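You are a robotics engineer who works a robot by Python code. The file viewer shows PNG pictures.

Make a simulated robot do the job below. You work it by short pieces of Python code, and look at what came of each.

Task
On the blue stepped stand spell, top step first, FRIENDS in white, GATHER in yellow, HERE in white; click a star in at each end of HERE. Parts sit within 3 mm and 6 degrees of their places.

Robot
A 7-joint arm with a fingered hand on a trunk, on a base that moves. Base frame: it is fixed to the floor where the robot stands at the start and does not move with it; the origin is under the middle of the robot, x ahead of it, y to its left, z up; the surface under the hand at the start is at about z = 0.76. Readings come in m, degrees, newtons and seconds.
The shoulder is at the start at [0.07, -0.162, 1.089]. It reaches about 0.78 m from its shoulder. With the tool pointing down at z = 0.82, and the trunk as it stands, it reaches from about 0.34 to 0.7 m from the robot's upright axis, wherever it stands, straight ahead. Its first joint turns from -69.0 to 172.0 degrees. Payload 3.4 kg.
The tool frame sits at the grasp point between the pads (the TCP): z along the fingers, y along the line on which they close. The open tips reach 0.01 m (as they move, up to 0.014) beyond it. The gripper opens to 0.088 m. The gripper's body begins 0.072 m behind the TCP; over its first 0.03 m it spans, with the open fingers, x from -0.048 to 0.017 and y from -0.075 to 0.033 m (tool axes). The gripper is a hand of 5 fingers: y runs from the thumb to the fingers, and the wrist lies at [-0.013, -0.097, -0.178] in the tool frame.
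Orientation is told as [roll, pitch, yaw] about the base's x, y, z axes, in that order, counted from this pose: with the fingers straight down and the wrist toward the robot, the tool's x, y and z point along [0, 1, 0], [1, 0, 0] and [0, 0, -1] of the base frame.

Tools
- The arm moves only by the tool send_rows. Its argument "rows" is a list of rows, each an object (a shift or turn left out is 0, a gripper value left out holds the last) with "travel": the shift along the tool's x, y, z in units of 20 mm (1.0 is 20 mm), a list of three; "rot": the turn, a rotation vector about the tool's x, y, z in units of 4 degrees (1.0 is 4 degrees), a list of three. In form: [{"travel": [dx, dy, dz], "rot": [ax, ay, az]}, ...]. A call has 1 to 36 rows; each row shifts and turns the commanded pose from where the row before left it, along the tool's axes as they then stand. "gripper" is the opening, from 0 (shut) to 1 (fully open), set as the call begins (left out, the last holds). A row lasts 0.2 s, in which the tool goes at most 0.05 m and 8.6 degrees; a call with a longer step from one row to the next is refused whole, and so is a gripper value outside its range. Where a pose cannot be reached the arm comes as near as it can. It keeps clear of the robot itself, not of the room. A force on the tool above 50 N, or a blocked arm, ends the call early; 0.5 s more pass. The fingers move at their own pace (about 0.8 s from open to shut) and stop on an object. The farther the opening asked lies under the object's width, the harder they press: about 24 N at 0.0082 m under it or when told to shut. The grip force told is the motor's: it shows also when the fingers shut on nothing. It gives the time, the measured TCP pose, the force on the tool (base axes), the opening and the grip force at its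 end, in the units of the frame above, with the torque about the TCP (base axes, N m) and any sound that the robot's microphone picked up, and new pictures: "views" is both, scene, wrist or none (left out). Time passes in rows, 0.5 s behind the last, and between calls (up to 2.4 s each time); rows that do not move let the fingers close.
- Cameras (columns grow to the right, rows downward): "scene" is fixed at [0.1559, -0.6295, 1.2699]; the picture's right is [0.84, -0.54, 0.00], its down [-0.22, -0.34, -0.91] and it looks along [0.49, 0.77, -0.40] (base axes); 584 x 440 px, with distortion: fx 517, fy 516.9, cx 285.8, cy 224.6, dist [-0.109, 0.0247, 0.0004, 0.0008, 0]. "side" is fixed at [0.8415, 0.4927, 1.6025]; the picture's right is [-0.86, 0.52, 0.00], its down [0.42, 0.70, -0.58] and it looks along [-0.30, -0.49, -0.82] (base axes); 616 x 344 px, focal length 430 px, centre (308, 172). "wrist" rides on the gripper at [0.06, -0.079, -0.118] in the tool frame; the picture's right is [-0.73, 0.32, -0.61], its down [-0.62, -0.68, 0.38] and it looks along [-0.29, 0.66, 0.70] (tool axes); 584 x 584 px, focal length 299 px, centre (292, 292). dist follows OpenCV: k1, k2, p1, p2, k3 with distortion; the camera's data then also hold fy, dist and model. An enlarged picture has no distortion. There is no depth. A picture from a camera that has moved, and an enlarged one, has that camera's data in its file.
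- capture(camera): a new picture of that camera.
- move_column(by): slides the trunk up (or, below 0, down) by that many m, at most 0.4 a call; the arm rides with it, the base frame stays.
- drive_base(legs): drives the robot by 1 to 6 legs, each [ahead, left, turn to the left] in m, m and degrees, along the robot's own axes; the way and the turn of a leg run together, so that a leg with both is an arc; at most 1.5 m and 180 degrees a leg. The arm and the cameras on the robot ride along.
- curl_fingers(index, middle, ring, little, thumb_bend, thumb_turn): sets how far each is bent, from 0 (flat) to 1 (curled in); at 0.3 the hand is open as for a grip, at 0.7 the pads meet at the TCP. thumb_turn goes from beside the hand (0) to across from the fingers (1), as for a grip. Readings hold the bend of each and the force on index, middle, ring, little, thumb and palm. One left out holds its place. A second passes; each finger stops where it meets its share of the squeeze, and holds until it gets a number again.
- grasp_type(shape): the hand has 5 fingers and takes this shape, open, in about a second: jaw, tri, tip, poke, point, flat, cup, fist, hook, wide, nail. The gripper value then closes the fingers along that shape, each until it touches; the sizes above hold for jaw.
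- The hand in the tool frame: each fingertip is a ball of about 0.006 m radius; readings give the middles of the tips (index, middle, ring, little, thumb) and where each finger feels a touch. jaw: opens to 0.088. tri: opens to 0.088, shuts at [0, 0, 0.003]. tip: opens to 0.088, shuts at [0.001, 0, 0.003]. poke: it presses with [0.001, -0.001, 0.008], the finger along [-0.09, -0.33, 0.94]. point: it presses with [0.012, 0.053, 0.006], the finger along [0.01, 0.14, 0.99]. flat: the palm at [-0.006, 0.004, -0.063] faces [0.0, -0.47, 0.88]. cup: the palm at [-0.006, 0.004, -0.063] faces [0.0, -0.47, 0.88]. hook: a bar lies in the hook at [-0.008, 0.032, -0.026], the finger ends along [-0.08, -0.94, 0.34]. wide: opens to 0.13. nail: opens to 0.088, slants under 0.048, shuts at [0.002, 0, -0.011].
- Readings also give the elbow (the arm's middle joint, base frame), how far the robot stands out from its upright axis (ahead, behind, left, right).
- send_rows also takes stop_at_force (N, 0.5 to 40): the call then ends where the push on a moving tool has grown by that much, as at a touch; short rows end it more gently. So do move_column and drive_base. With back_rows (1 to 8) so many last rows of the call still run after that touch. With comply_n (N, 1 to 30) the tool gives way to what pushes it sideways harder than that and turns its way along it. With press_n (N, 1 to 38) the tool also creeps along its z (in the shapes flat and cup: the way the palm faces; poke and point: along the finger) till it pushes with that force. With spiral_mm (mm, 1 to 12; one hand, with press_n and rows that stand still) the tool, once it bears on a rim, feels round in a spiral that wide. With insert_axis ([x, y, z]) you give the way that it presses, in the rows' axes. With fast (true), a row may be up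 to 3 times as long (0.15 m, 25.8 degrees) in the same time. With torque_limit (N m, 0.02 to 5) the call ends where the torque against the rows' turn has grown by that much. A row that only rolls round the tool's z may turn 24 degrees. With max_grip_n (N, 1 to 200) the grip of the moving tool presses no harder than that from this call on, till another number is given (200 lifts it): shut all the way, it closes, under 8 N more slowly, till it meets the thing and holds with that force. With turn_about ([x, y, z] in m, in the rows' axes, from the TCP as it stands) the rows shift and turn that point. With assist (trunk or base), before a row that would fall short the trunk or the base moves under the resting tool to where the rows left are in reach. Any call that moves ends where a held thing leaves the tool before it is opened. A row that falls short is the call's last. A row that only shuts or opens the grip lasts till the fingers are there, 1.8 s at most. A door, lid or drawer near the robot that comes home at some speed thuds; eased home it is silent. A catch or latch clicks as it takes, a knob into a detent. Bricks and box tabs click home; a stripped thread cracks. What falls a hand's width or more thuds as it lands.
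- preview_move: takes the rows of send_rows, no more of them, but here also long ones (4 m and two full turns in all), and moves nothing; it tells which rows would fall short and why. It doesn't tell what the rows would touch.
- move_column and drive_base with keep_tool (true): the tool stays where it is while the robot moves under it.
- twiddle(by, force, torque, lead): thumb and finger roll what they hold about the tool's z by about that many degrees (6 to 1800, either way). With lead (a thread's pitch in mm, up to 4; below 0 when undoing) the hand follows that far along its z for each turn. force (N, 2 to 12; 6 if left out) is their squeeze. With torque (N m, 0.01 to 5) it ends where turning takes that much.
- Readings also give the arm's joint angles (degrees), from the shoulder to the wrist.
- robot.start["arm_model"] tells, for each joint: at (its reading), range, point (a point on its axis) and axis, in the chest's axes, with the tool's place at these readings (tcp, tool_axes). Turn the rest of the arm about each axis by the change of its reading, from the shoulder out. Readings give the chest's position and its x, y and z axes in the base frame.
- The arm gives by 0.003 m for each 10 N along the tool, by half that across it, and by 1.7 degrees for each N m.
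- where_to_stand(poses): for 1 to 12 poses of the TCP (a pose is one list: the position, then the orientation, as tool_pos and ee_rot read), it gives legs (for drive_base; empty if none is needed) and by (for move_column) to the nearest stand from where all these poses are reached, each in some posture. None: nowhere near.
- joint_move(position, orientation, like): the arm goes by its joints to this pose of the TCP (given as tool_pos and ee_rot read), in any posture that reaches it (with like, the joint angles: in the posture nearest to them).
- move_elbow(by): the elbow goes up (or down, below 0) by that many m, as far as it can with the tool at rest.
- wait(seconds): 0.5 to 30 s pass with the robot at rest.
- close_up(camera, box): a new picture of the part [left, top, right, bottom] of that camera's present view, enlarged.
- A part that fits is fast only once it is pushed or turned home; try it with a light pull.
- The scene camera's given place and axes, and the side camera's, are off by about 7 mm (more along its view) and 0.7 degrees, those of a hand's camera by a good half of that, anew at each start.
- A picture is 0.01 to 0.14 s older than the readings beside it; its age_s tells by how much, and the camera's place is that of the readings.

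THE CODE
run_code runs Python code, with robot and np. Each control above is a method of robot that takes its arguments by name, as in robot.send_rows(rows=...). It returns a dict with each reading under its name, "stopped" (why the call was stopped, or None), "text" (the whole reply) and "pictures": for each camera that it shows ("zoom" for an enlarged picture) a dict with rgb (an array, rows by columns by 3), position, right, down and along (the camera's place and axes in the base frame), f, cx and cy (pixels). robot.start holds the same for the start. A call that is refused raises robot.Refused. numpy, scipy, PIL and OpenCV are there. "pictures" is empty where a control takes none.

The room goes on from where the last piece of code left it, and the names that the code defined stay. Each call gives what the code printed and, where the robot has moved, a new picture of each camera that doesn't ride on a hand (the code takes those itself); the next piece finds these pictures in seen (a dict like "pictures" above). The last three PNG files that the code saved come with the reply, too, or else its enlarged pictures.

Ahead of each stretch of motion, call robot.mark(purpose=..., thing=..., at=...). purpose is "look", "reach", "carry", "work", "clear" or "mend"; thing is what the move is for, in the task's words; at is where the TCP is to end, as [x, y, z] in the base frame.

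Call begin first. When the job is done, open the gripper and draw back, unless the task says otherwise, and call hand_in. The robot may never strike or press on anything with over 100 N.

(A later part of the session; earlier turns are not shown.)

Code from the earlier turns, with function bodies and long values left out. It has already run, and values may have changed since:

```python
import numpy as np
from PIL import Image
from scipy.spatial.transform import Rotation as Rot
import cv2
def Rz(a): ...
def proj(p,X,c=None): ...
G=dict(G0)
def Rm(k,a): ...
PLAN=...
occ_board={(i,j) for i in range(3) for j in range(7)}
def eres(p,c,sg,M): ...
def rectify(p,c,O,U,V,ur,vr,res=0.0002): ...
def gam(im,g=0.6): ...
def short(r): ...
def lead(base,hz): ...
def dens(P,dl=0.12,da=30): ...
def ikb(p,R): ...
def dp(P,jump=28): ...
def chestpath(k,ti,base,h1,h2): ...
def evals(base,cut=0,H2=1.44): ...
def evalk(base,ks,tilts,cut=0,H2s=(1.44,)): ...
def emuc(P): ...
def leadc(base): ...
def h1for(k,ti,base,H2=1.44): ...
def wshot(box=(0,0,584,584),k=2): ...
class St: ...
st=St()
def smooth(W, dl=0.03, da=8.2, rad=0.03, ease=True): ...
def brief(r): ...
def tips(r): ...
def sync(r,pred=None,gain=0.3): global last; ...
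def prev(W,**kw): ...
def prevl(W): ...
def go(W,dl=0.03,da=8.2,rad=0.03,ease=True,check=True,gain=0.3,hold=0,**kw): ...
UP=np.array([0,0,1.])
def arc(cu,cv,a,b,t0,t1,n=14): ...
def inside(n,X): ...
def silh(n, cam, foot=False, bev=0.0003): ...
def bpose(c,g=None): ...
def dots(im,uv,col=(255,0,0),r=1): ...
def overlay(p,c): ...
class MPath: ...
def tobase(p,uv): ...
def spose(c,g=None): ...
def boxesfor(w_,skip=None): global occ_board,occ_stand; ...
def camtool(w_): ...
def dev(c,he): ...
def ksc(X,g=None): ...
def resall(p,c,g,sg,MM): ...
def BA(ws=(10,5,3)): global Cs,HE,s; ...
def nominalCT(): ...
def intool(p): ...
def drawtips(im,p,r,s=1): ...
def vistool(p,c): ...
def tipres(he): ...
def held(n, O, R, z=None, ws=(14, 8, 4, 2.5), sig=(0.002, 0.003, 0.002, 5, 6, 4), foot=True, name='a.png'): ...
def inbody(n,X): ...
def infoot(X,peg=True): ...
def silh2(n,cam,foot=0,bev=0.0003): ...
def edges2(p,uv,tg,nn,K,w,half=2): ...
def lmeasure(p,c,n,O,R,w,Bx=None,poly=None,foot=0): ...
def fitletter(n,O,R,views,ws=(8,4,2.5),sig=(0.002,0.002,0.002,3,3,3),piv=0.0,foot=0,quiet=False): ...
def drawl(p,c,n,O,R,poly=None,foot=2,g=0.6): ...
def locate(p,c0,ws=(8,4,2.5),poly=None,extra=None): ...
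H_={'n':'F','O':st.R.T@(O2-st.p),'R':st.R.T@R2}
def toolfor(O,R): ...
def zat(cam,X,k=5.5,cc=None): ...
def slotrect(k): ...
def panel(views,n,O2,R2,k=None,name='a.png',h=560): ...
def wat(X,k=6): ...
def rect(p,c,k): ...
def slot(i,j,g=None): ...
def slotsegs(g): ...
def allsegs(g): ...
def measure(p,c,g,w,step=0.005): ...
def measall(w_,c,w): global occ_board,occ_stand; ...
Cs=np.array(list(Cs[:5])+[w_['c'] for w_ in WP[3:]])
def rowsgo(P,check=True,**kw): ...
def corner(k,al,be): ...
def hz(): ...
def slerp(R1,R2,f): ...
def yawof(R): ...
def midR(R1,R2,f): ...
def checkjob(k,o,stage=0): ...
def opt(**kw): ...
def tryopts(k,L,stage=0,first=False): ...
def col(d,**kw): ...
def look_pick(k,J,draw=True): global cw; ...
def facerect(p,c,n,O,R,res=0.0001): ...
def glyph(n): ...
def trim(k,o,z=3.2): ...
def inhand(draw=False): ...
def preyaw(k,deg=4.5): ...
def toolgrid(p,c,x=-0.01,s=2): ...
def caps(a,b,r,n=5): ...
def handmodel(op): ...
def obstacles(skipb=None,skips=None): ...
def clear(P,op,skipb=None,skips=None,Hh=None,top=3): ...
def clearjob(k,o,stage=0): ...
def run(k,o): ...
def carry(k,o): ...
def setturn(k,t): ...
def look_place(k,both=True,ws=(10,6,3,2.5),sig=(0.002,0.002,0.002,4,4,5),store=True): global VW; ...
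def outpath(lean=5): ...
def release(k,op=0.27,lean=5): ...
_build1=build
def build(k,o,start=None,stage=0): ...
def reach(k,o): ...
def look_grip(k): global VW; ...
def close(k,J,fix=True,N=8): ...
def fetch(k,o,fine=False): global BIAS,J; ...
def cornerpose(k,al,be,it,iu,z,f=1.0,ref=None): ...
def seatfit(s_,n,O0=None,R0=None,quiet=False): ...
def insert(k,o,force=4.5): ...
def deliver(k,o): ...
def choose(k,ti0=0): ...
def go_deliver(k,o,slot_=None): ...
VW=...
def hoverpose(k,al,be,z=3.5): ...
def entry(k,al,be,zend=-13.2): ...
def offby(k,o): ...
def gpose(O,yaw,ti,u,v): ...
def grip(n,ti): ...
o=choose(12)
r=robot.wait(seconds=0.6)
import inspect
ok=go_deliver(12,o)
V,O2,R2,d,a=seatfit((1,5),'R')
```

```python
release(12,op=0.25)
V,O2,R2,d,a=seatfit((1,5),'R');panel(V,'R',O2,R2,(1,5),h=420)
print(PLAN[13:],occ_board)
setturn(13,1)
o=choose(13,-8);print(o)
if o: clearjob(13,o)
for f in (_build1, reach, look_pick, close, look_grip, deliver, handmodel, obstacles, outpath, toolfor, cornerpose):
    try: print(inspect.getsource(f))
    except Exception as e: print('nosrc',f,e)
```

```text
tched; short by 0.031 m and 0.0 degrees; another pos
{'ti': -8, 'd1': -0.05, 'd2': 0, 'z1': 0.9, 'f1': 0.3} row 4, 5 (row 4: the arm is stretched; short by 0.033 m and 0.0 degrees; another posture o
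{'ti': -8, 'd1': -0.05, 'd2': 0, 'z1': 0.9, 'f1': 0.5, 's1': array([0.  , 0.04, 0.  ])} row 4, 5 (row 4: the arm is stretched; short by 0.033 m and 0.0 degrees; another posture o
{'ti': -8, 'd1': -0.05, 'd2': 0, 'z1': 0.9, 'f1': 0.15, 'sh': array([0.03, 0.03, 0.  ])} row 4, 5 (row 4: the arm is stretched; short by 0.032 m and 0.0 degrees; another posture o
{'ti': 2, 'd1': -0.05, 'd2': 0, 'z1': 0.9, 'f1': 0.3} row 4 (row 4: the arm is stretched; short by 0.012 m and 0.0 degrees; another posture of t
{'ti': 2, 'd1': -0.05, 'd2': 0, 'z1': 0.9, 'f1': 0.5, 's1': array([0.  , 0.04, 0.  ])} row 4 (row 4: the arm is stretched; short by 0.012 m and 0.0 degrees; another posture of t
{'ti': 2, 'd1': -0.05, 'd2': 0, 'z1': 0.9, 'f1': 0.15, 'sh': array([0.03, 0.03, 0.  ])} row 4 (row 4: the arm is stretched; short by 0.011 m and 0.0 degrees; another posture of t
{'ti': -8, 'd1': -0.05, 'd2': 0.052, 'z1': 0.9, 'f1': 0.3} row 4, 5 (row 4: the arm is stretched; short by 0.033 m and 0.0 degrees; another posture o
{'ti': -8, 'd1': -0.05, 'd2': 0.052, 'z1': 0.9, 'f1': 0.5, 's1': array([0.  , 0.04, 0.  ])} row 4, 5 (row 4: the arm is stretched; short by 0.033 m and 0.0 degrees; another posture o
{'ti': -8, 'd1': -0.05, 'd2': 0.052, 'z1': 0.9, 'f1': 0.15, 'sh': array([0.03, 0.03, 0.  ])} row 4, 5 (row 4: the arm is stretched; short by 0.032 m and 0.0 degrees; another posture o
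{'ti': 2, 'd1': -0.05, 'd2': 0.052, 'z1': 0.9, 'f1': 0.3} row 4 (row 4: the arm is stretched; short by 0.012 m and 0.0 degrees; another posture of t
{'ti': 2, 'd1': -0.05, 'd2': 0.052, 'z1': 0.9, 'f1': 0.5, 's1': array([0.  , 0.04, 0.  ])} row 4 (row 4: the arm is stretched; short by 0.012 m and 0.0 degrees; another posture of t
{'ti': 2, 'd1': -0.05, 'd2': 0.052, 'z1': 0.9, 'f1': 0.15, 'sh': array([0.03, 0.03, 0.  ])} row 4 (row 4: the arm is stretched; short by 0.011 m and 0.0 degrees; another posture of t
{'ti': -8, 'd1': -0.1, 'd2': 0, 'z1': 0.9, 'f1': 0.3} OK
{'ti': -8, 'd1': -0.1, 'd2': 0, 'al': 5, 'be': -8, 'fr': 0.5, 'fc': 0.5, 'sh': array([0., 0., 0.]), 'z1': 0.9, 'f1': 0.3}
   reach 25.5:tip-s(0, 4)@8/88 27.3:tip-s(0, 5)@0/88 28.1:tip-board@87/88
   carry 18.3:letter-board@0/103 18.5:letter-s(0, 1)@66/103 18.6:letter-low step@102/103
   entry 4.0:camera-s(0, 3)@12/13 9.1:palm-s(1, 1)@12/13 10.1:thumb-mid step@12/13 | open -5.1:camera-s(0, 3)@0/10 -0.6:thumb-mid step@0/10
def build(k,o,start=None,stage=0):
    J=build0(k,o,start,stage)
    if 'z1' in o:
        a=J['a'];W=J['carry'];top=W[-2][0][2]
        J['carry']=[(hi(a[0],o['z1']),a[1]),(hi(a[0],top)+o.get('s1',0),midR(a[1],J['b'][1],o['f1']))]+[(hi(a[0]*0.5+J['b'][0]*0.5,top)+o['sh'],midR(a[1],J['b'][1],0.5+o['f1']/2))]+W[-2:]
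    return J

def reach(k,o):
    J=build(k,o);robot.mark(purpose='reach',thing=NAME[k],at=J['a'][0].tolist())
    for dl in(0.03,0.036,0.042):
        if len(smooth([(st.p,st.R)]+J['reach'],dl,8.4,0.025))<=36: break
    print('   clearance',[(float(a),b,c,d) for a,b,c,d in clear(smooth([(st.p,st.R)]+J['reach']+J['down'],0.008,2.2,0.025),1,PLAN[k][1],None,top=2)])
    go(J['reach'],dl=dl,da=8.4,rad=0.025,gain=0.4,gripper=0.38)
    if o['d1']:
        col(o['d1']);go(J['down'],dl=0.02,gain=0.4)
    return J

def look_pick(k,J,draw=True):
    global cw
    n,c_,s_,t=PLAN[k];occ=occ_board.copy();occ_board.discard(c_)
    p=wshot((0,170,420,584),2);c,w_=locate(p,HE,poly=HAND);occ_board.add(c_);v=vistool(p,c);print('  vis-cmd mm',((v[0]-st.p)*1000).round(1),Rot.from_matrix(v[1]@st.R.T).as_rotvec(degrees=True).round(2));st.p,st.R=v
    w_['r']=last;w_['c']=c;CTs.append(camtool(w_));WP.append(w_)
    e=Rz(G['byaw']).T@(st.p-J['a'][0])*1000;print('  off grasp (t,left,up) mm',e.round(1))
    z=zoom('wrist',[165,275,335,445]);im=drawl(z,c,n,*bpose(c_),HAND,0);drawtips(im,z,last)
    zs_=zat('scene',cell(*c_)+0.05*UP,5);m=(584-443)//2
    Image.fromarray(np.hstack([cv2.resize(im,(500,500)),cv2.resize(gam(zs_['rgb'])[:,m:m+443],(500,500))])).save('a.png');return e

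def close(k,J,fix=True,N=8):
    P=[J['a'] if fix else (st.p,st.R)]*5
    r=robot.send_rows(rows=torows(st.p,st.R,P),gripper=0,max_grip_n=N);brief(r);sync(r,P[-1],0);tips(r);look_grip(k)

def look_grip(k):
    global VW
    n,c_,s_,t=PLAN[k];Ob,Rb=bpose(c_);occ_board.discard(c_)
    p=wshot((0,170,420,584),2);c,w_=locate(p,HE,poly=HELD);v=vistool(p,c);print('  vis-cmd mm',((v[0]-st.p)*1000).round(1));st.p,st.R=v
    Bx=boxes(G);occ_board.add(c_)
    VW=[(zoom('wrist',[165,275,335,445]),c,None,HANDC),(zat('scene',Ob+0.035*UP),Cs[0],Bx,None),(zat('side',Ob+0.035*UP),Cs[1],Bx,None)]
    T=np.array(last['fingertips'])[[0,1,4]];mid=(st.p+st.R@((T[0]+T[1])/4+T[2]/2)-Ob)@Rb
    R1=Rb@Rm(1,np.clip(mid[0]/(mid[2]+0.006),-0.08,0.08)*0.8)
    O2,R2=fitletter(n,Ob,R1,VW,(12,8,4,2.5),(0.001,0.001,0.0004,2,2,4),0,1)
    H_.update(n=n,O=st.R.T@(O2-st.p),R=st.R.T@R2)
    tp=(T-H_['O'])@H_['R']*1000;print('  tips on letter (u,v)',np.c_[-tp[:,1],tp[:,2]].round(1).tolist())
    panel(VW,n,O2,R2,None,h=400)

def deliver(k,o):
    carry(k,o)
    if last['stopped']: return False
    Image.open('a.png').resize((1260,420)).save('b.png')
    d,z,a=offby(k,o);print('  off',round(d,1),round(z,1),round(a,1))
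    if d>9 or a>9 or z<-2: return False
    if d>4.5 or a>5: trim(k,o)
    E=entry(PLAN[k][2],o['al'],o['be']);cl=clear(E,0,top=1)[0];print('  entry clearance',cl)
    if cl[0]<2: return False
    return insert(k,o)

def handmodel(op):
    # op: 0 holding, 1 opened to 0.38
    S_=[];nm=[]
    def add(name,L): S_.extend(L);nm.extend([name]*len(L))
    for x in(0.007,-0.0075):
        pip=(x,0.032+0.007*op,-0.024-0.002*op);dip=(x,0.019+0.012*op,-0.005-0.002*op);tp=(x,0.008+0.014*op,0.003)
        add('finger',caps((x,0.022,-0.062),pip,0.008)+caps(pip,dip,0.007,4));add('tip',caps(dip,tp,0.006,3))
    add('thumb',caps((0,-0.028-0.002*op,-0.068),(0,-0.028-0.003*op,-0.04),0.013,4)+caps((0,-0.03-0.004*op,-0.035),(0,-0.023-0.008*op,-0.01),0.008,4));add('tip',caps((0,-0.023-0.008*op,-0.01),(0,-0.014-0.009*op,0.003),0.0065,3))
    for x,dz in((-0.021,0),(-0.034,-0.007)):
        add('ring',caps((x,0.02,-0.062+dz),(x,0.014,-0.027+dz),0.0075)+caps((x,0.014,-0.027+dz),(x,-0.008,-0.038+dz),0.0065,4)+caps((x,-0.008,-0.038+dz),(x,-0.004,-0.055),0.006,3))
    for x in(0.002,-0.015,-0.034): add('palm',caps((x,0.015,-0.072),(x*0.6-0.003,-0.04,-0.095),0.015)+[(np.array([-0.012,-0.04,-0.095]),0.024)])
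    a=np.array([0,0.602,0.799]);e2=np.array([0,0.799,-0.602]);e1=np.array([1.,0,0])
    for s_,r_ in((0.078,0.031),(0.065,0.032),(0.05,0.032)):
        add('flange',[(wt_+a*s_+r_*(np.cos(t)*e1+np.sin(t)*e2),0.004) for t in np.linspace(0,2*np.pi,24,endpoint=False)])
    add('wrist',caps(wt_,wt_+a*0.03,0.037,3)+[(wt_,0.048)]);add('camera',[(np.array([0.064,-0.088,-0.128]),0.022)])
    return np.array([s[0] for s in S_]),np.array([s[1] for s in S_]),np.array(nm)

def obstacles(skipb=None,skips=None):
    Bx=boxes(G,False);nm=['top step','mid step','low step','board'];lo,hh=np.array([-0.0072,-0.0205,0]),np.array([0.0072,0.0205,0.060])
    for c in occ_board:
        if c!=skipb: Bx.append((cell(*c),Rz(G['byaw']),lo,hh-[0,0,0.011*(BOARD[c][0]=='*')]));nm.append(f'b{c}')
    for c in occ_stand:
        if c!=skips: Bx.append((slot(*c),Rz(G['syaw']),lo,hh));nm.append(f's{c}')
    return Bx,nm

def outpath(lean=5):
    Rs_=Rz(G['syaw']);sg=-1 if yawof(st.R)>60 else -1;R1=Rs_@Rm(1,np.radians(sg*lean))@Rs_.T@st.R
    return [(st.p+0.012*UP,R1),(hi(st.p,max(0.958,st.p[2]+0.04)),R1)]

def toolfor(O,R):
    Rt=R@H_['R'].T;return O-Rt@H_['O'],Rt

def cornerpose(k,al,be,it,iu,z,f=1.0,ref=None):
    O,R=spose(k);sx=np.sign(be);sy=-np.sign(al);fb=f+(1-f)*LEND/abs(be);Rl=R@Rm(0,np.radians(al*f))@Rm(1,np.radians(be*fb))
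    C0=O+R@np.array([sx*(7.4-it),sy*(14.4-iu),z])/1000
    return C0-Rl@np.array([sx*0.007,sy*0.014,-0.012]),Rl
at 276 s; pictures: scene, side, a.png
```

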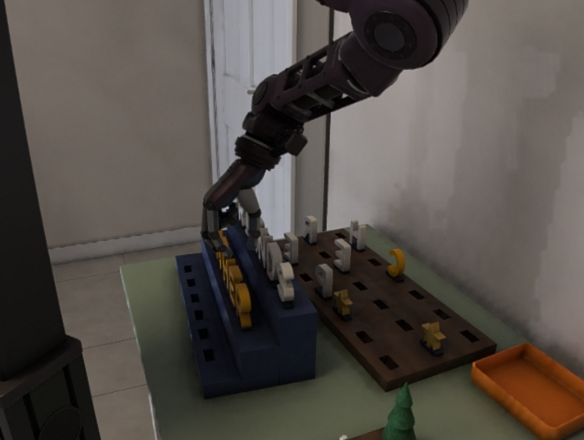

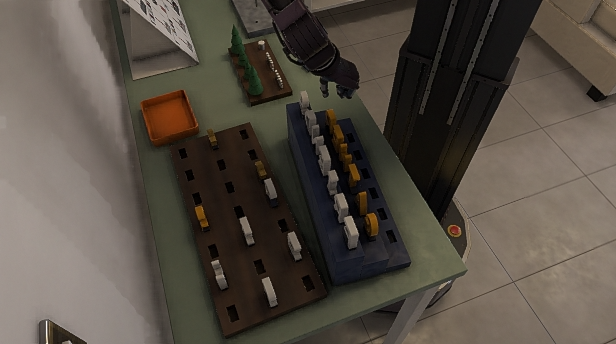

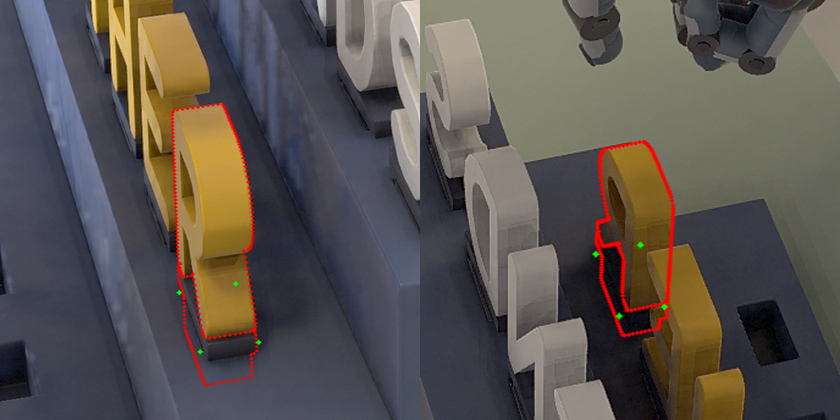

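```python
V,O2,R2,d,a=seatfit((1,5),'R');panel(V,'R',O2,R2,(1,5),h=300)
print(PLAN[13:],occ_board)
def placeclear(k,o,op=0.6):
    J=build(k,o);n,c,s_,t=PLAN[k];sv=dict(H_);H_.update(J['H']);E=entry(s_,o['al'],o['be']);H_.update(sv)
    p,R=E[-1];Rs_=Rz(G['syaw']);R1=Rs_@Rm(1,np.radians(-5))@Rs_.T@R
    P=[(p,R),(p+0.004*UP,slerp(R,R1,0.5))]+[(p+d*UP,R1) for d in np.arange(0.012,0.14,0.01)]
    f=lambda L:' '.join(f'{a}:{b}-{c_}' for a,b,c_,d in L)
    return 'pick '+f(clear([J['a']],1,c,None,top=2))+' | entry '+f(clear(E,0,c,top=2))+' | out '+f(clear(P,op,c,top=3))
for k in (13,14,15,16):
    for PITCH in (0,4,8):
        for ti in (-8,0,10):
            print(k,PITCH,ti,placeclear(k,opt(ti=ti)))
PITCH=0
```

```text
fit R mm [-0.4  0.3 -0.7] deg [ 0.4 -0.1  0.1] [(165, 0.16), (126, 0.21)]
  seat R (1, 5) mm [-0.4  0.3 -0.7] deg [ 0.4 -0.1  0.1]
[('H', (2, 1), (2, 1), 1), ('E', (0, 1), (2, 2), 1), ('R', (1, 0), (2, 3), 1), ('E', (1, 2), (2, 4), 1), ('*', (0, 4), (2, 0), 0), ('*', (1, 6), (2, 5), 0)] {(1, 0), (1, 6), (0, 1), (1, 2), (0, 4), (2, 1), (0, 3), (2, 3)}
13 0 -8 pick 28.1:tip-board 37.5:finger-board | entry 4.0:camera-s(0, 3) 9.1:palm-s(1, 1) | out 4.0:camera-s(0, 3) 5.4:thumb-mid step 6.9:tip-mid step
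13 0 0 pick 28.6:tip-board 38.5:finger-board | entry 8.4:palm-s(1, 1) 9.3:camera-s(0, 3) | out 5.4:thumb-mid step 6.9:tip-mid step 8.4:palm-s(1, 1)
13 0 10 pick 27.8:tip-board 37.1:finger-board | entry 5.3:palm-s(1, 0) 8.7:palm-s(1, 1) | out 5.3:palm-s(1, 0) 5.4:thumb-mid step 6.9:tip-mid step
13 4 -8 pick 26.5:tip-board 35.3:finger-board | entry 11.3:thumb-mid step 12.8:tip-mid step | out 6.8:thumb-mid step 8.3:tip-mid step 14.1:camera-s(0, 3)
13 4 0 pick 27.4:tip-board 36.3:finger-board | entry 11.3:thumb-mid step 12.8:tip-mid step | out 6.9:thumb-mid step 8.4:tip-mid step 14.2:palm-s(1, 1)
13 4 10 pick 26.1:tip-board 34.9:finger-board | entry 11.2:palm-s(1, 0) 11.3:thumb-mid step | out 6.8:thumb-mid step 8.3:tip-mid step 11.2:palm-s(1, 0)
13 8 -8 pick 24.8:tip-board 33.0:finger-board | entry 12.7:thumb-mid step 14.2:tip-mid step | out 8.4:thumb-mid step 9.9:tip-mid step 17.6:thumb-s(1, 1)
13 8 0 pick 25.8:tip-board 34.1:finger-board | entry 12.7:thumb-mid step 14.2:tip-mid step | out 8.5:thumb-mid step 10.0:tip-mid step 17.7:thumb-s(1, 1)
13 8 10 pick 24.5:tip-board 32.6:finger-board | entry 12.6:thumb-mid step 14.1:tip-mid step | out 8.4:thumb-mid step 9.9:tip-mid step 17.2:palm-s(1, 0)
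14 0 -8 pick -2.3:camera-s(0, 0) 6.9:flange-s(0, 1) | entry 14.2:thumb-s(1, 2) 16.5:camera-s(0, 4) | out 12.4:thumb-s(1, 2) 16.5:camera-s(0, 4) 17.8:tip-mid step
14 0 0 pick 7.8:camera-s(0, 0) 8.4:flange-s(0, 1) | entry 14.2:thumb-s(1, 2) 22.2:tip-mid step | out 12.4:thumb-s(1, 2) 17.8:tip-mid step 19.3:tip-s(1, 2)
14 0 10 pick 8.9:flange-s(0, 2) 10.0:flange-s(0, 1) | entry 14.2:thumb-s(1, 2) 22.1:thumb-mid step | out 12.4:thumb-s(1, 2) 17.8:tip-mid step 19.3:tip-s(1, 2)
14 4 -8 pick 3.5:camera-s(0, 0) 16.1:flange-s(0, 1) | entry 17.3:thumb-s(1, 2) 23.0:tip-mid step | out 15.5:thumb-s(1, 2) 18.4:tip-mid step 20.4:tip-s(1, 2)
14 4 0 pick 13.6:camera-s(0, 0) 17.9:flange-s(0, 1) | entry 17.3:thumb-s(1, 2) 23.0:tip-mid step | out 15.5:thumb-s(1, 2) 18.4:tip-mid step 20.4:tip-s(1, 2)
14 4 10 pick 18.0:flange-s(0, 2) 18.9:flange-s(0, 1) | entry 17.3:thumb-s(1, 2) 23.0:tip-mid step | out 15.5:thumb-s(1, 2) 18.4:tip-mid step 20.4:tip-s(1, 2)
14 8 -8 pick 10.0:camera-s(0, 0) 24.6:thumb-top step | entry 20.5:thumb-s(1, 2) 23.5:tip-mid step | out 18.7:thumb-s(1, 2) 19.2:tip-mid step 21.5:tip-s(1, 2)
14 8 0 pick 20.4:camera-s(0, 0) 25.5:thumb-top step | entry 20.6:thumb-s(1, 2) 23.5:tip-mid step | out 18.8:thumb-s(1, 2) 19.2:tip-mid step 21.6:tip-s(1, 2)
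14 8 10 pick 26.2:thumb-top step 27.3:flange-s(0, 2) | entry 20.5:thumb-s(1, 2) 23.5:tip-mid step | out 18.7:thumb-s(1, 2) 19.2:tip-mid step 21.5:tip-s(1, 2)
15 0 -8 pick 47.7:finger-b(2, 1) 48.7:tip-b(2, 1) | entry 14.1:thumb-s(1, 3) 16.1:camera-s(0, 5) | out 12.3:thumb-s(1, 3) 16.1:camera-s(0, 5) 17.6:tip-mid step
15 0 0 pick 45.8:finger-b(2, 1) 47.6:tip-b(2, 1) | entry 14.2:thumb-s(1, 3) 21.8:tip-mid step | out 12.4:thumb-s(1, 3) 17.6:tip-mid step 19.3:thumb-mid step
15 0 10 pick 41.7:finger-b(2, 1) 46.3:tip-b(2, 1) | entry 14.1:thumb-s(1, 3) 21.7:thumb-mid step | out 12.3:thumb-s(1, 3) 17.6:tip-mid step 19.1:thumb-mid step
15 4 -8 pick 46.4:finger-b(2, 1) 47.2:tip-board | entry 17.3:thumb-s(1, 3) 22.8:tip-mid step | out 15.5:thumb-s(1, 3) 18.2:tip-mid step 20.3:tip-s(1, 3)
15 4 0 pick 43.5:finger-b(2, 1) 47.0:tip-b(2, 1) | entry 17.3:thumb-s(1, 3) 22.8:tip-mid step | out 15.5:thumb-s(1, 3) 18.2:tip-mid step 20.3:tip-s(1, 3)
15 4 10 pick 39.3:finger-b(2, 1) 45.8:tip-b(2, 1) | entry 17.2:thumb-s(1, 3) 22.8:tip-mid step | out 15.4:thumb-s(1, 3) 18.2:tip-mid step 20.3:tip-s(1, 3)
15 8 -8 pick 44.8:finger-b(2, 1) 45.5:tip-board | entry 20.5:thumb-s(1, 3) 23.2:tip-mid step | out 18.7:thumb-s(1, 3) 18.9:tip-mid step 21.5:tip-s(1, 3)
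15 8 0 pick 41.4:finger-b(2, 1) 46.5:tip-board | entry 20.6:thumb-s(1, 3) 23.2:tip-mid step | out 18.8:thumb-s(1, 3) 18.9:tip-mid step 21.5:tip-s(1, 3)
15 8 10 pick 37.2:finger-b(2, 1) 45.2:tip-board | entry 20.4:thumb-s(1, 3) 23.2:tip-mid step | out 18.7:thumb-s(1, 3) 18.9:tip-mid step 21.5:tip-s(1, 3)
16 0 -8 pick 46.9:finger-b(2, 1) 49.3:tip-board | entry 14.2:thumb-s(1, 4) 16.5:camera-s(0, 6) | out 12.4:thumb-s(1, 4) 16.5:camera-s(0, 6) 17.8:tip-mid step
16 0 0 pick 47.7:finger-b(2, 3) 49.4:tip-b(2, 3) | entry 14.2:thumb-s(1, 4) 22.2:tip-mid step | out 12.4:thumb-s(1, 4) 17.8:tip-mid step 19.3:tip-s(1, 4)
16 0 10 pick 43.6:finger-b(2, 3) 48.1:tip-b(2, 3) | entry 14.2:thumb-s(1, 4) 22.1:thumb-mid step | out 12.4:thumb-s(1, 4) 17.8:tip-mid step 19.3:tip-s(1, 4)
16 4 -8 pick 44.8:finger-b(2, 1) 47.7:tip-board | entry 17.3:thumb-s(1, 4) 23.0:tip-mid step | out 15.5:thumb-s(1, 4) 18.4:tip-mid step 20.4:tip-s(1, 4)
16 4 0 pick 45.6:finger-b(2, 3) 48.2:finger-b(2, 1) | entry 17.3:thumb-s(1, 4) 23.0:tip-mid step | out 15.5:thumb-s(1, 4) 18.4:tip-mid step 20.4:tip-s(1, 4)
16 4 10 pick 41.3:finger-b(2, 3) 47.3:tip-board | entry 17.3:thumb-s(1, 4) 23.0:tip-mid step | out 15.5:thumb-s(1, 4) 18.4:tip-mid step 20.4:tip-s(1, 4)
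16 8 -8 pick 42.8:finger-b(2, 1) 46.0:tip-board | entry 20.5:thumb-s(1, 4) 23.5:tip-mid step | out 18.7:thumb-s(1, 4) 19.2:tip-mid step 21.5:tip-s(1, 4)
16 8 0 pick 43.5:finger-b(2, 3) 46.3:finger-b(2, 1) | entry 20.6:thumb-s(1, 4) 23.5:tip-mid step | out 18.8:thumb-s(1, 4) 19.2:tip-mid step 21.6:tip-s(1, 4)
16 8 10 pick 39.2:finger-b(2, 3) 45.7:tip-board | entry 20.5:thumb-s(1, 4) 23.5:tip-mid step | out 18.7:thumb-s(1, 4) 19.2:tip-mid step 21.5:tip-s(1, 4)
at 276 s; pictures: a.png
```

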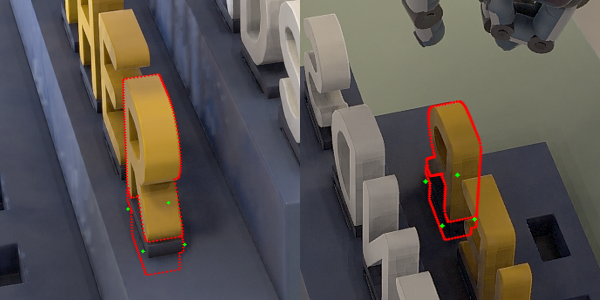

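```python
PITCH=4
for d1 in (-0.08,-0.1,-0.12,-0.14):
    for k in (13,14,15,16):
        for ti in (0,8):
            tx=checkjob(k,opt(ti=ti,d1=d1,z1=0.9,f1=0.3));print(d1,k,ti,'OK' if tx.startswith('every') else tx[18:110])
Image.new('RGB',(8,8)).save('a.png')
```

```text
-0.08 13 0 OK
-0.08 13 8 OK
-0.08 14 0 OK
-0.08 14 8 OK
-0.08 15 0 row 9 (row 9: joint 4 at its end (1 is at the shoulder); short by 0.017 m and 5.0 degrees; a
-0.08 15 8 OK
-0.08 16 0 row 9, 10 (row 9: joint 4 at its end (1 is at the shoulder); short by 0.081 m and 28.0 degre
-0.08 16 8 row 9, 10 (row 9: joint 4 at its end (1 is at the shoulder); short by 0.05 m and 18.0 degree
-0.1 13 0 OK
-0.1 13 8 OK
-0.1 14 0 OK
-0.1 14 8 OK
-0.1 15 0 row 9 (row 9: joint 4 at its end (1 is at the shoulder); short by 0.036 m and 12.0 degrees; 
-0.1 15 8 OK
-0.1 16 0 row 9, 10 (row 9: joint 4 at its end (1 is at the shoulder); short by 0.099 m and 35.0 degre
-0.1 16 8 row 9, 10 (row 9: joint 4 at its end (1 is at the shoulder); short by 0.065 m and 23.0 degre
-0.12 13 0 OK
-0.12 13 8 OK
-0.12 14 0 OK
-0.12 14 8 OK
-0.12 15 0 row 9, 10 (row 9: joint 4 at its end (1 is at the shoulder); short by 0.051 m and 16.0 degre
-0.12 15 8 row 9 (row 9: joint 4 at its end (1 is at the shoulder); short by 0.017 m and 5.0 degrees; a
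-0.12 16 0 row 9, 10 (row 9: joint 4 at its end (1 is at the shoulder); short by 0.114 m and 39.0 degre
-0.12 16 8 row 9, 10 (row 9: joint 4 at its end (1 is at the shoulder); short by 0.081 m and 28.0 degre
-0.14 13 0 OK
-0.14 13 8 OK
-0.14 14 0 OK
-0.14 14 8 OK
-0.14 15 0 row 9, 10 (row 9: joint 4 at its end (1 is at the shoulder); short by 0.062 m and 20.0 degre
-0.14 15 8 row 9, 10 (row 9: joint 4 at its end (1 is at the shoulder); short by 0.028 m and 9.0 degree
-0.14 16 0 row 9, 10, 12, 13 (row 9: joint 4 at its end (1 is at the shoulder); short by 0.124 m and 43
-0.14 16 8 row 9, 10 (row 9: joint 4 at its end (1 is at the shoulder); short by 0.091 m and 32.0 degre
at 276 s; pictures: scene, side, a.png
```

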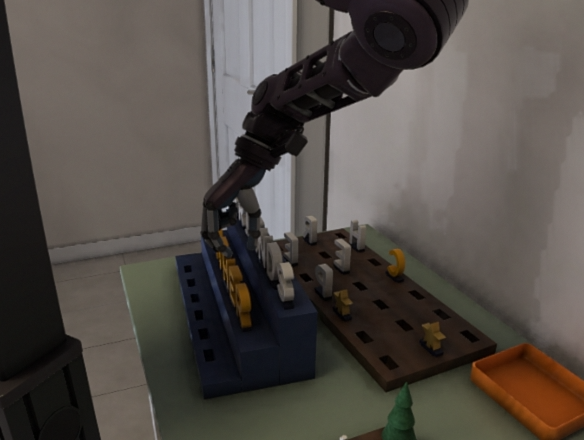

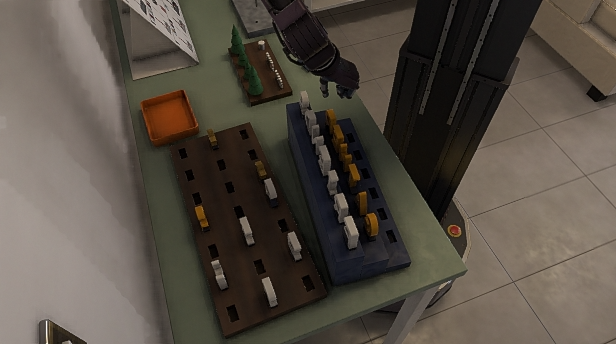

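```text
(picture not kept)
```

```python
o=opt(ti=0,d1=-0.1,z1=0.9,f1=0.3);clearjob(13,o);fetch(13,o,fine=True)
```

```text
reach 25.2:tip-s(0, 4)@8/88 27.2:tip-s(0, 5)@0/88 27.4:tip-board@87/88
   carry 18.3:letter-board@0/103 18.4:letter-s(0, 1)@66/103 18.6:letter-low step@102/103
   entry 11.3:thumb-mid step@12/13 12.8:tip-mid step@12/13 14.2:palm-s(1, 1)@12/13 | open 1.1:thumb-mid step@0/10 2.6:tip-mid step@0/10
   clearance [(25.2, 'tip', 's(0, 4)', '16/96'), (26.8, 'tip', 's(0, 5)', '7/96')]
t 280.8 p [0.8278, 0.1158, 0.9513] [-0.1, 4.1, -8.7] F [0.7, -0.7, 0.0] w 0.0319 gf 0.1 q [36, 17, -33, 52, 2, -61, 63] hz 1.4365   ["joints allow a turn about the tool's z of: [30.0, -60.0]"]
  err mm [-0.6 -3.8 -0.5] deg [-0.08  0.11 -0.26]
t 282.6 p [0.8267, 0.1173, 0.8506] [-0.1, 4.0, -8.6] F [0.9, 0.2, -0.5] w 0.0319 gf 0.1 q [36, 17, -34, 52, 3, -61, 63] hz 1.338   
  err mm [-1.5 -0.8 -1. ] deg [-0.07 -0.03 -0.06]
t 283.8 p [0.8287, 0.1193, 0.8175] [-0.1, 4.1, -8.6] F [0.0, -0.6, 0.1] w 0.0319 gf 0.0 q [39, 13, -34, 37, 0, -51, 64] hz 1.338   ["joints allow a turn about the tool's z of: [10.0, -40.0]"]
  err mm [ 0.3 -0.3  0.7] deg [-0.08  0.11 -0.16]
  locate 54 121 0.23 [ 1.1 -1.7 -1.4  2.6  2.8  1.4]
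  vis-cmd mm [-0.2 -0.2  1.8] [-0.01 -0.23 -0.17]
  off grasp (t,left,up) mm [ 1.  -0.7  2.1]
t 285.1 p [0.8274, 0.1196, 0.8155] [0.0, 4.2, -8.1] F [0.0, 0.1, 0.3] w 0.0319 gf 0.1 q [38, 13, -34, 38, 0, -51, 64] hz 1.338   ["joints allow a turn about the tool's z of: [10.0, -40.0]"]
  err mm [-0.  -0.5 -1.3] deg [0.03 0.2  0.33]
  locate 52 147 0.2 [ 1.1 -1.3 -1.6  0.3  1.5  0.5]
  vis-cmd mm [-0.7 -0.8  0.4] [-0.09 -0.08  0.26]
  off grasp (t,left,up) mm [-0.6 -0.9  0.4]
t 286.6 p [0.8282, 0.1196, 0.8152] [-0.1, 4.2, -8.1] F [-0.1, 0.0, 0.5] w 0.0091 gf 7.8 q [39, 13, -34, 37, 0, -50, 64] hz 1.338   ['mean force: [0.13, -0.29, 0.36]', 'touch: [[0.007, 0.008, 0.0032], [-0.0071, 0.0078, 0.0027], -, -, [0.0002, -0.0055, 0.0027]]', "joints allow a turn about the tool's z of: [10.0, -40.0]"]
  err mm [ 0.8 -0.5 -1.6] deg [-0.07  0.21  0.34]
  tips [[6.9, 12.3, 2.7], [-6.7, 11.1, 3.1], [-0.3, -9.7, 2.8]] [2.5, 4.1, 0.0, 0.0, 6.4, 0.1]
  locate 50 130 0.15 [ 1.2 -0.1 -2.1  1.1  4.4  0.8]
  vis-cmd mm [ 0.1  0.  -0.4]
  fit H mm [-1.  -0.1  0.6] deg [-0.3 -2.2 -1.5] [(111, 0.81), (106, 0.2), (164, 0.21)]
  tips on letter (u,v) [[1.3, 34.2], [-12.3, 33.8], [-6.5, 33.4]]
at 287 s; pictures: scene, side, a.png
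```

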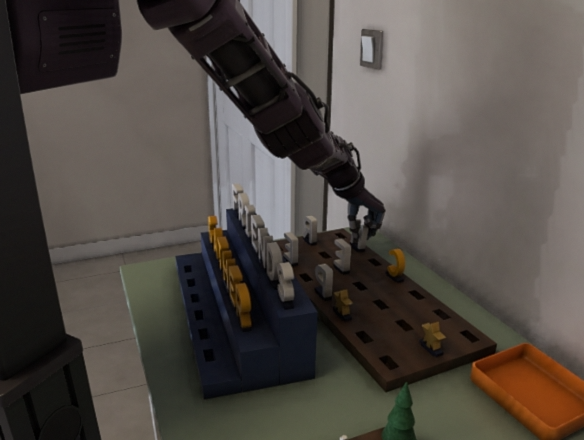

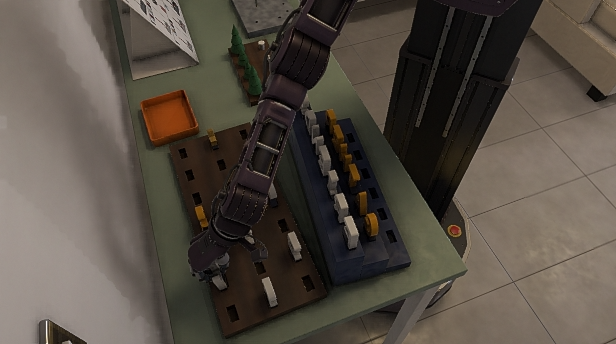

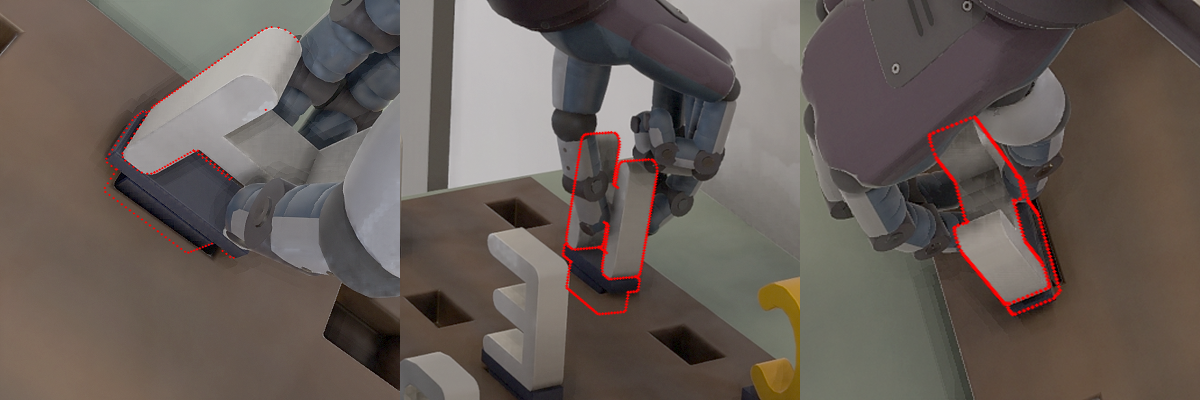

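```python
ok=go_deliver(13,o);print(ok)
```

```text
carry 15.3:thumb-s(1, 1)@103/104 18.5:letter-board@0/104 18.6:letter-low step@103/104
   entry -0.4:camera-s(0, 3)@12/13 -0.2:camera-s(0, 2)@12/13 3.6:palm-s(1, 1)@12/13 | open -8.5:camera-s(0, 3)@0/10 -8.2:camera-s(0, 2)@0/10
None
at 287 s; pictures: none, as the robot has not moved
```

```python
Ob,Rb=bpose((2,1));O2=st.p+st.R@H_['O'];R2=st.R@H_['R']
print('letter vs board',(Rb.T@(O2-Ob)*1000).round(1),Rot.from_matrix(Rb.T@R2).as_rotvec(degrees=True).round(1))
J0=build(13,o,stage=0);print('H vs nominal',Rot.from_matrix(J0['H']['R'].T@H_['R']).as_rotvec(degrees=True).round(1),((H_['O']-J0['H']['O'])*1000).round(1))
print(np.round(H_['R'],3),H_['O']*1000)
r=robot.wait(seconds=0.5);tips(r);print(r['text'][:900])
look_grip(13)
O2=st.p+st.R@H_['O'];R2=st.R@H_['R']
print('letter vs board',(Rb.T@(O2-Ob)*1000).round(1),Rot.from_matrix(Rb.T@R2).as_rotvec(degrees=True).round(1))
panel(VW,'H',O2,R2,None,h=600)
```

```text
letter vs board [-1.1 -0.1  0.5] [-0.2 -5.7 -1.5]
H vs nominal [-0.3 -5.8 -1.7] [ 0.1  0.9 -1. ]
[[ 0.03  -1.    -0.006]
 [-0.999 -0.03   0.031]
 [-0.031  0.005 -0.999]] [ 6.0898  1.2782 36.5355]
  tips [[6.9, 12.3, 2.7], [-6.7, 11.1, 3.1], [-0.3, -9.7, 2.8]] [3.1, 4.8, 0.1, 0.0, 7.9, 0.1]
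clock: 287.1
tool_pos: [0.8282, 0.1197, 0.8152]
ee_rot: [-0.1, 4.2, -8.1]
contact_force: [0.4, -0.5, -1.1]
mean force: [-0.12, -0.02, -0.08]
wrist_torque: [-0.02, -0.02, -0.02]
width: 0.0086
gripper_force: 8.5
shape: tri
bend: [0.65, 0.65, 0.99, 1.0, 0.67, 1.0]
finger forces: [3.1, 4.8, 0.1, 0.0, 7.9, 0.1]
fingertips: [[0.0069, 0.0123, 0.0027], [-0.0067, 0.0111, 0.0031], [-0.0205, -0.0059, -0.0512], [-0.0303, -0.0074, -0.0556], [-0.0003, -0.0097, 0.0028]]
touch: [[0.0069, 0.0076, 0.0035], [-0.0063, 0.0069, 0.0034], -, -, [-0.0004, -0.0062, 0.0024]]
joint angles: [39.0, 13.0, -34.9, 37.0, 0.8, -50.4, 64.5]
elbow: [0.552, -0.0186, 1.1143]
trunk travel left (down, up): [-0.824, 0.116]
robot x, y, heading: [0.2008, 0.0271, 30.3]
stands out: [0.629, 0.261, 0.261, 0.291]
chest position: [0.2031, 0.0231, 1.338]
chest axes: [[0.8628, 0.5056, -0.0009], [-0.5056, 0.8628, 0.0013], [0.0015, -0.0007,
  locate 50 131 0.14 [ 1.2 -0.  -2.1  0.7  4.6  0.6]
  vis-cmd mm [-0.1  0.1  0. ]
  fit H mm [-0.9 -0.4  0.7] deg [-0.6 -2.6 -2.2] [(120, 1.1), (127, 0.2), (170, 0.25)]
  tips on letter (u,v) [[1.4, 34.1], [-12.2, 33.8], [-6.7, 33.3]]
letter vs board [-0.9 -0.4  0.7] [-0.5 -6.  -2.2]
at 287 s; pictures: scene, side, a.png
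```

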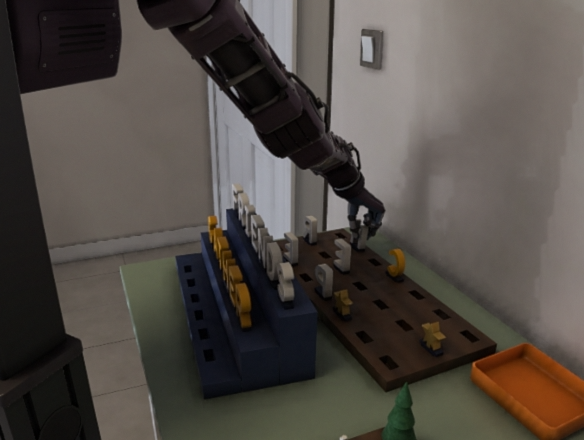

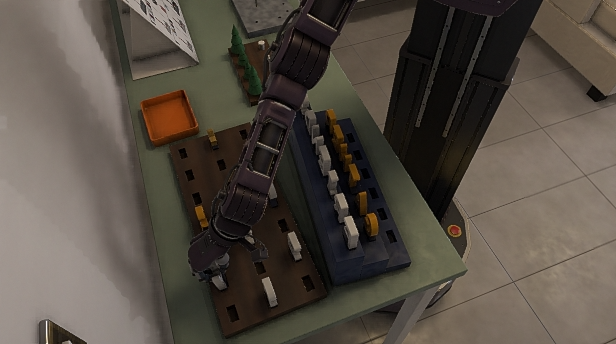

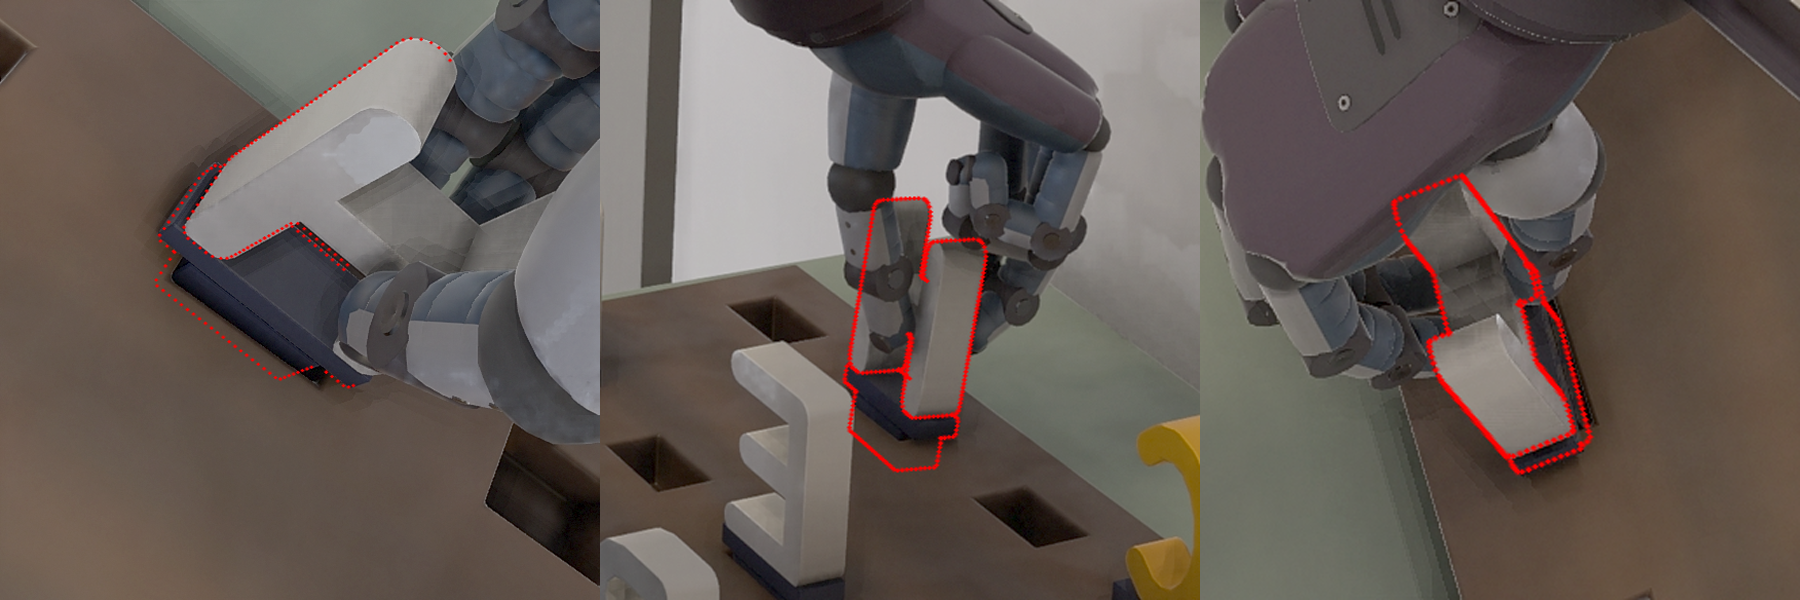

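```python
Rs_=Rz(G['syaw'])
for LEND in (3,4.5,6):
    E=entry((2,1),5,-8)
    print(LEND,[ (clear([e],0,(2,1),top=1)[0][:3]) for e in E[6:]])
LEND=3
E=entry((2,1),5,-8)
p,R=E[-1];print('cam in stand frame',(Rs_.T@(p+R@np.array([0.064,-0.088,-0.128])-slot(0,3))*1000).round(1))
Xc=st.p+st.R@np.array([0.064,-0.088,-0.128])
ims=[]
for cam,C in (('scene',Cs[0]),('side',Cs[1])):
    z=zat(cam,Xc,6);ims.append(cv2.resize(gam(z['rgb']),(700,int(700*z['rgb'].shape[0]/z['rgb'].shape[1])))[:390])
    print(z['rgb'].shape,z['f'])
Image.fromarray(np.hstack(ims)).save('a.png')
```

```text
3 [(np.float64(16.8), 'thumb', 's(1, 1)'), (np.float64(15.5), 'thumb', 's(1, 1)'), (np.float64(11.1), 'camera', 's(0, 3)'), (np.float64(5.6), 'camera', 's(0, 3)'), (np.float64(1.2), 'camera', 's(0, 2)'), (np.float64(-0.8), 'camera', 's(0, 2)'), (np.float64(-2.2), 'camera', 's(0, 2)')]
4.5 [(np.float64(16.8), 'thumb', 's(1, 1)'), (np.float64(15.8), 'thumb', 's(1, 1)'), (np.float64(13.4), 'camera', 's(0, 3)'), (np.float64(9.3), 'camera', 's(0, 3)'), (np.float64(5.9), 'camera', 's(0, 2)'), (np.float64(4.0), 'camera', 's(0, 2)'), (np.float64(2.7), 'camera', 's(0, 2)')]
6 [(np.float64(16.8), 'thumb', 's(1, 1)'), (np.float64(16.2), 'thumb', 's(1, 1)'), (np.float64(14.3), 'thumb', 'mid step'), (np.float64(12.0), 'thumb', 'mid step'), (np.float64(9.8), 'thumb', 'mid step'), (np.float64(8.9), 'camera', 's(0, 2)'), (np.float64(7.6), 'camera', 's(0, 2)')]
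cam in stand frame [-20.8  28.2  72.5]
(443, 584, 3) 3066.2
(344, 616, 3) 2571.6
at 287 s; pictures: a.png
```

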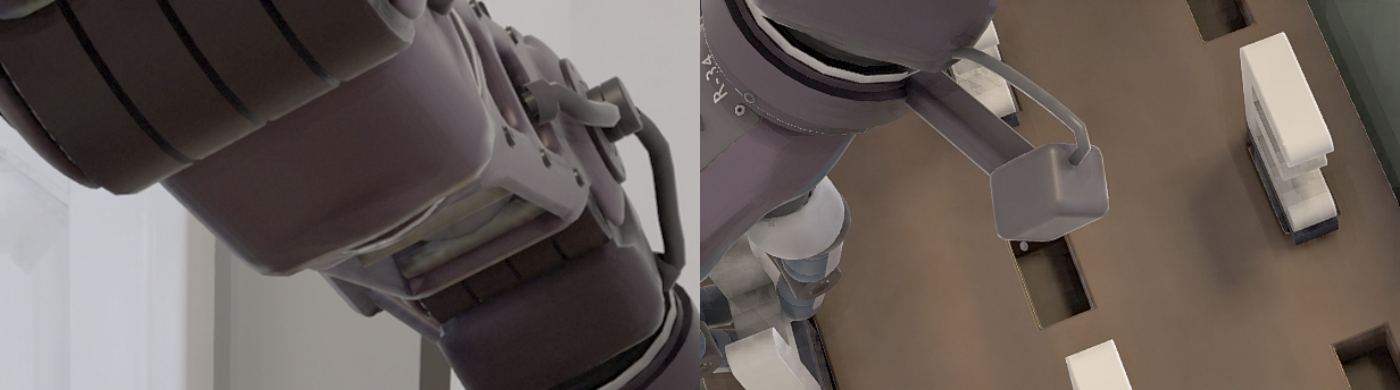

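```python
CA=np.array([[-0.73,0.32,-0.61],[-0.62,-0.68,0.38],[-0.29,0.66,0.70]]).T
u_,_,vt=np.linalg.svd(CA);CA=u_@vt
def cubepts(c,h,n=5):
    g=np.linspace(-1,1,n);P=np.array([[a,b,c_] for a in g for b in g for c_ in g if max(abs(a),abs(b),abs(c_))>0.99]);return c+(P*h)@CA.T
CC=np.array([0.06,-0.079,-0.118])-0.0135*CA[:,2]
z=zat('side',st.p+st.R@CC,6);im=gam(z['rgb']).copy()
g=np.linspace(-1,1,15);Ed=np.array([np.roll([t,a,b],r) for t in g for a in(-1,1) for b in(-1,1) for r in range(3)])
dots(im,proj(z,st.p+(CC+(Ed*0.012)@CA.T)@st.R.T,Cs[1]))
Image.fromarray(cv2.resize(im[60:284,200:424],(896,896),interpolation=cv2.INTER_CUBIC)).save('a.png')
_hm0=handmodel
def handmodel(op):
    X,r,nm=_hm0(op);m=nm!='camera';Cp=cubepts(CC,0.011)
    return np.r_[X[m],Cp],np.r_[r[m],np.full(len(Cp),0.002)],np.r_[nm[m],['camera']*len(Cp)]
for LEND in (3,4.5,6):
    E=entry((2,1),5,-8)
    print(LEND,[ (float(clear([e],0,(2,1),top=1)[0][0]),)+clear([e],0,(2,1),top=1)[0][1:3] for e in E[8:]])
LEND=3
```

```text
3 [(12.7, 'thumb', 's(1, 1)'), (9.4, 'thumb', 'mid step'), (6.4, 'thumb', 'mid step'), (5.1, 'palm', 's(1, 1)'), (3.1, 'palm', 's(1, 1)')]
4.5 [(13.6, 'thumb', 'mid step'), (10.7, 'thumb', 'mid step'), (8.1, 'thumb', 'mid step'), (7.2, 'thumb', 'mid step'), (5.7, 'palm', 's(1, 1)')]
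6 [(14.3, 'thumb', 'mid step'), (12.0, 'thumb', 'mid step'), (9.8, 'thumb', 'mid step'), (8.9, 'thumb', 'mid step'), (8.4, 'thumb', 'mid step')]
at 287 s; pictures: a.png
```

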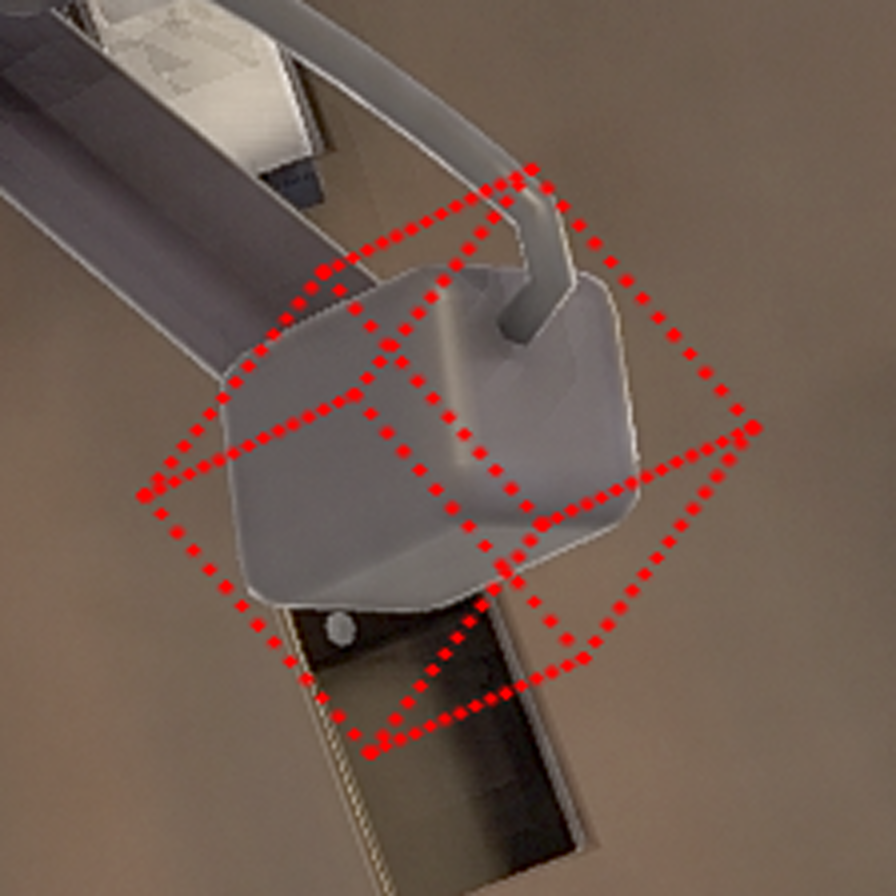

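```python
def handmodel(op):
    X,r,nm=_hm0(op);r=r.copy();r[nm=='camera']=0.0175;return X,r,nm
LEND=4.5;PITCH=0
m=clearjob(13,o,1);tx=checkjob(13,o,1);print(tx)
if m[0]>8 and m[1]>2 and tx.startswith('every'):
    carry(13,o);print(offby(13,o))
    E=entry((2,1),5,-8);print(clear(E,0,top=4))
```

```text
carry 15.0:thumb-s(1, 1)@103/104 18.7:letter-low step@103/104 19.1:letter-board@0/104
   entry 5.7:palm-s(1, 1)@12/13 6.8:thumb-mid step@12/13 7.2:camera-s(0, 2)@12/13 | open -5.6:thumb-mid step@0/10 -5.5:camera-s(0, 2)@0/10
every row is in reach
rows 33
t 294.6 p [0.4658, 0.1726, 0.8437] [-5.5, 5.4, 165.1] F [0.5, 0.3, -0.4] w 0.0088 gf 7.9 q [42, 29, -89, 94, 76, -56, -78] hz 1.3377   ['touch: [[0.0078, 0.0061, 0.0035], [-0.0088, 0.0062, 0.0023], -, -, [-0.0005, -0.0072, 0.0031]]', "joints allow a turn about the tool's z of: [120.0, -140.0]"]
  err mm [ 3.5 -0.7  1.4] deg [ 0.28  0.62 -0.44]
  tips [[7.2, 11.1, 2.9], [-8.3, 9.7, 3.7], [-0.8, -11.3, 2.8]] [3.3, 4.8, 0.0, 0.1, 8.3, 0.0]
  locate 85 85 0.09 [-0.3  0.9 -1.3 -3.5 -0.3 -0.8]
  vis-cmd mm [ 5.1 -1.5  1.1] [ 0.35  0.37 -0.53]
  fit H mm [1.8 0.7 0.8] deg [0.5 1.7 0.7] [(116, 0.76), (177, 0.51), (107, 0.38)]
  vs slot: peg mm [ 5.5  2.3 11.2] deg [ 5.7 -5.9 -0.1]
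  corner inset t,u,z [6.  2.8 9.1]
(np.float64(3.8024892375676336), np.float64(5.9667862691309415), np.float64(2.1887445316216207))
[(np.float64(7.6), 'palm', 's(1, 1)', '12/13'), (np.float64(8.2), 'thumb', 'mid step', '12/13'), (np.float64(9.7), 'tip', 'mid step', '12/13'), (np.float64(11.8), 'thumb', 's(1, 1)', '12/13')]
at 295 s; pictures: scene, side, a.png
```

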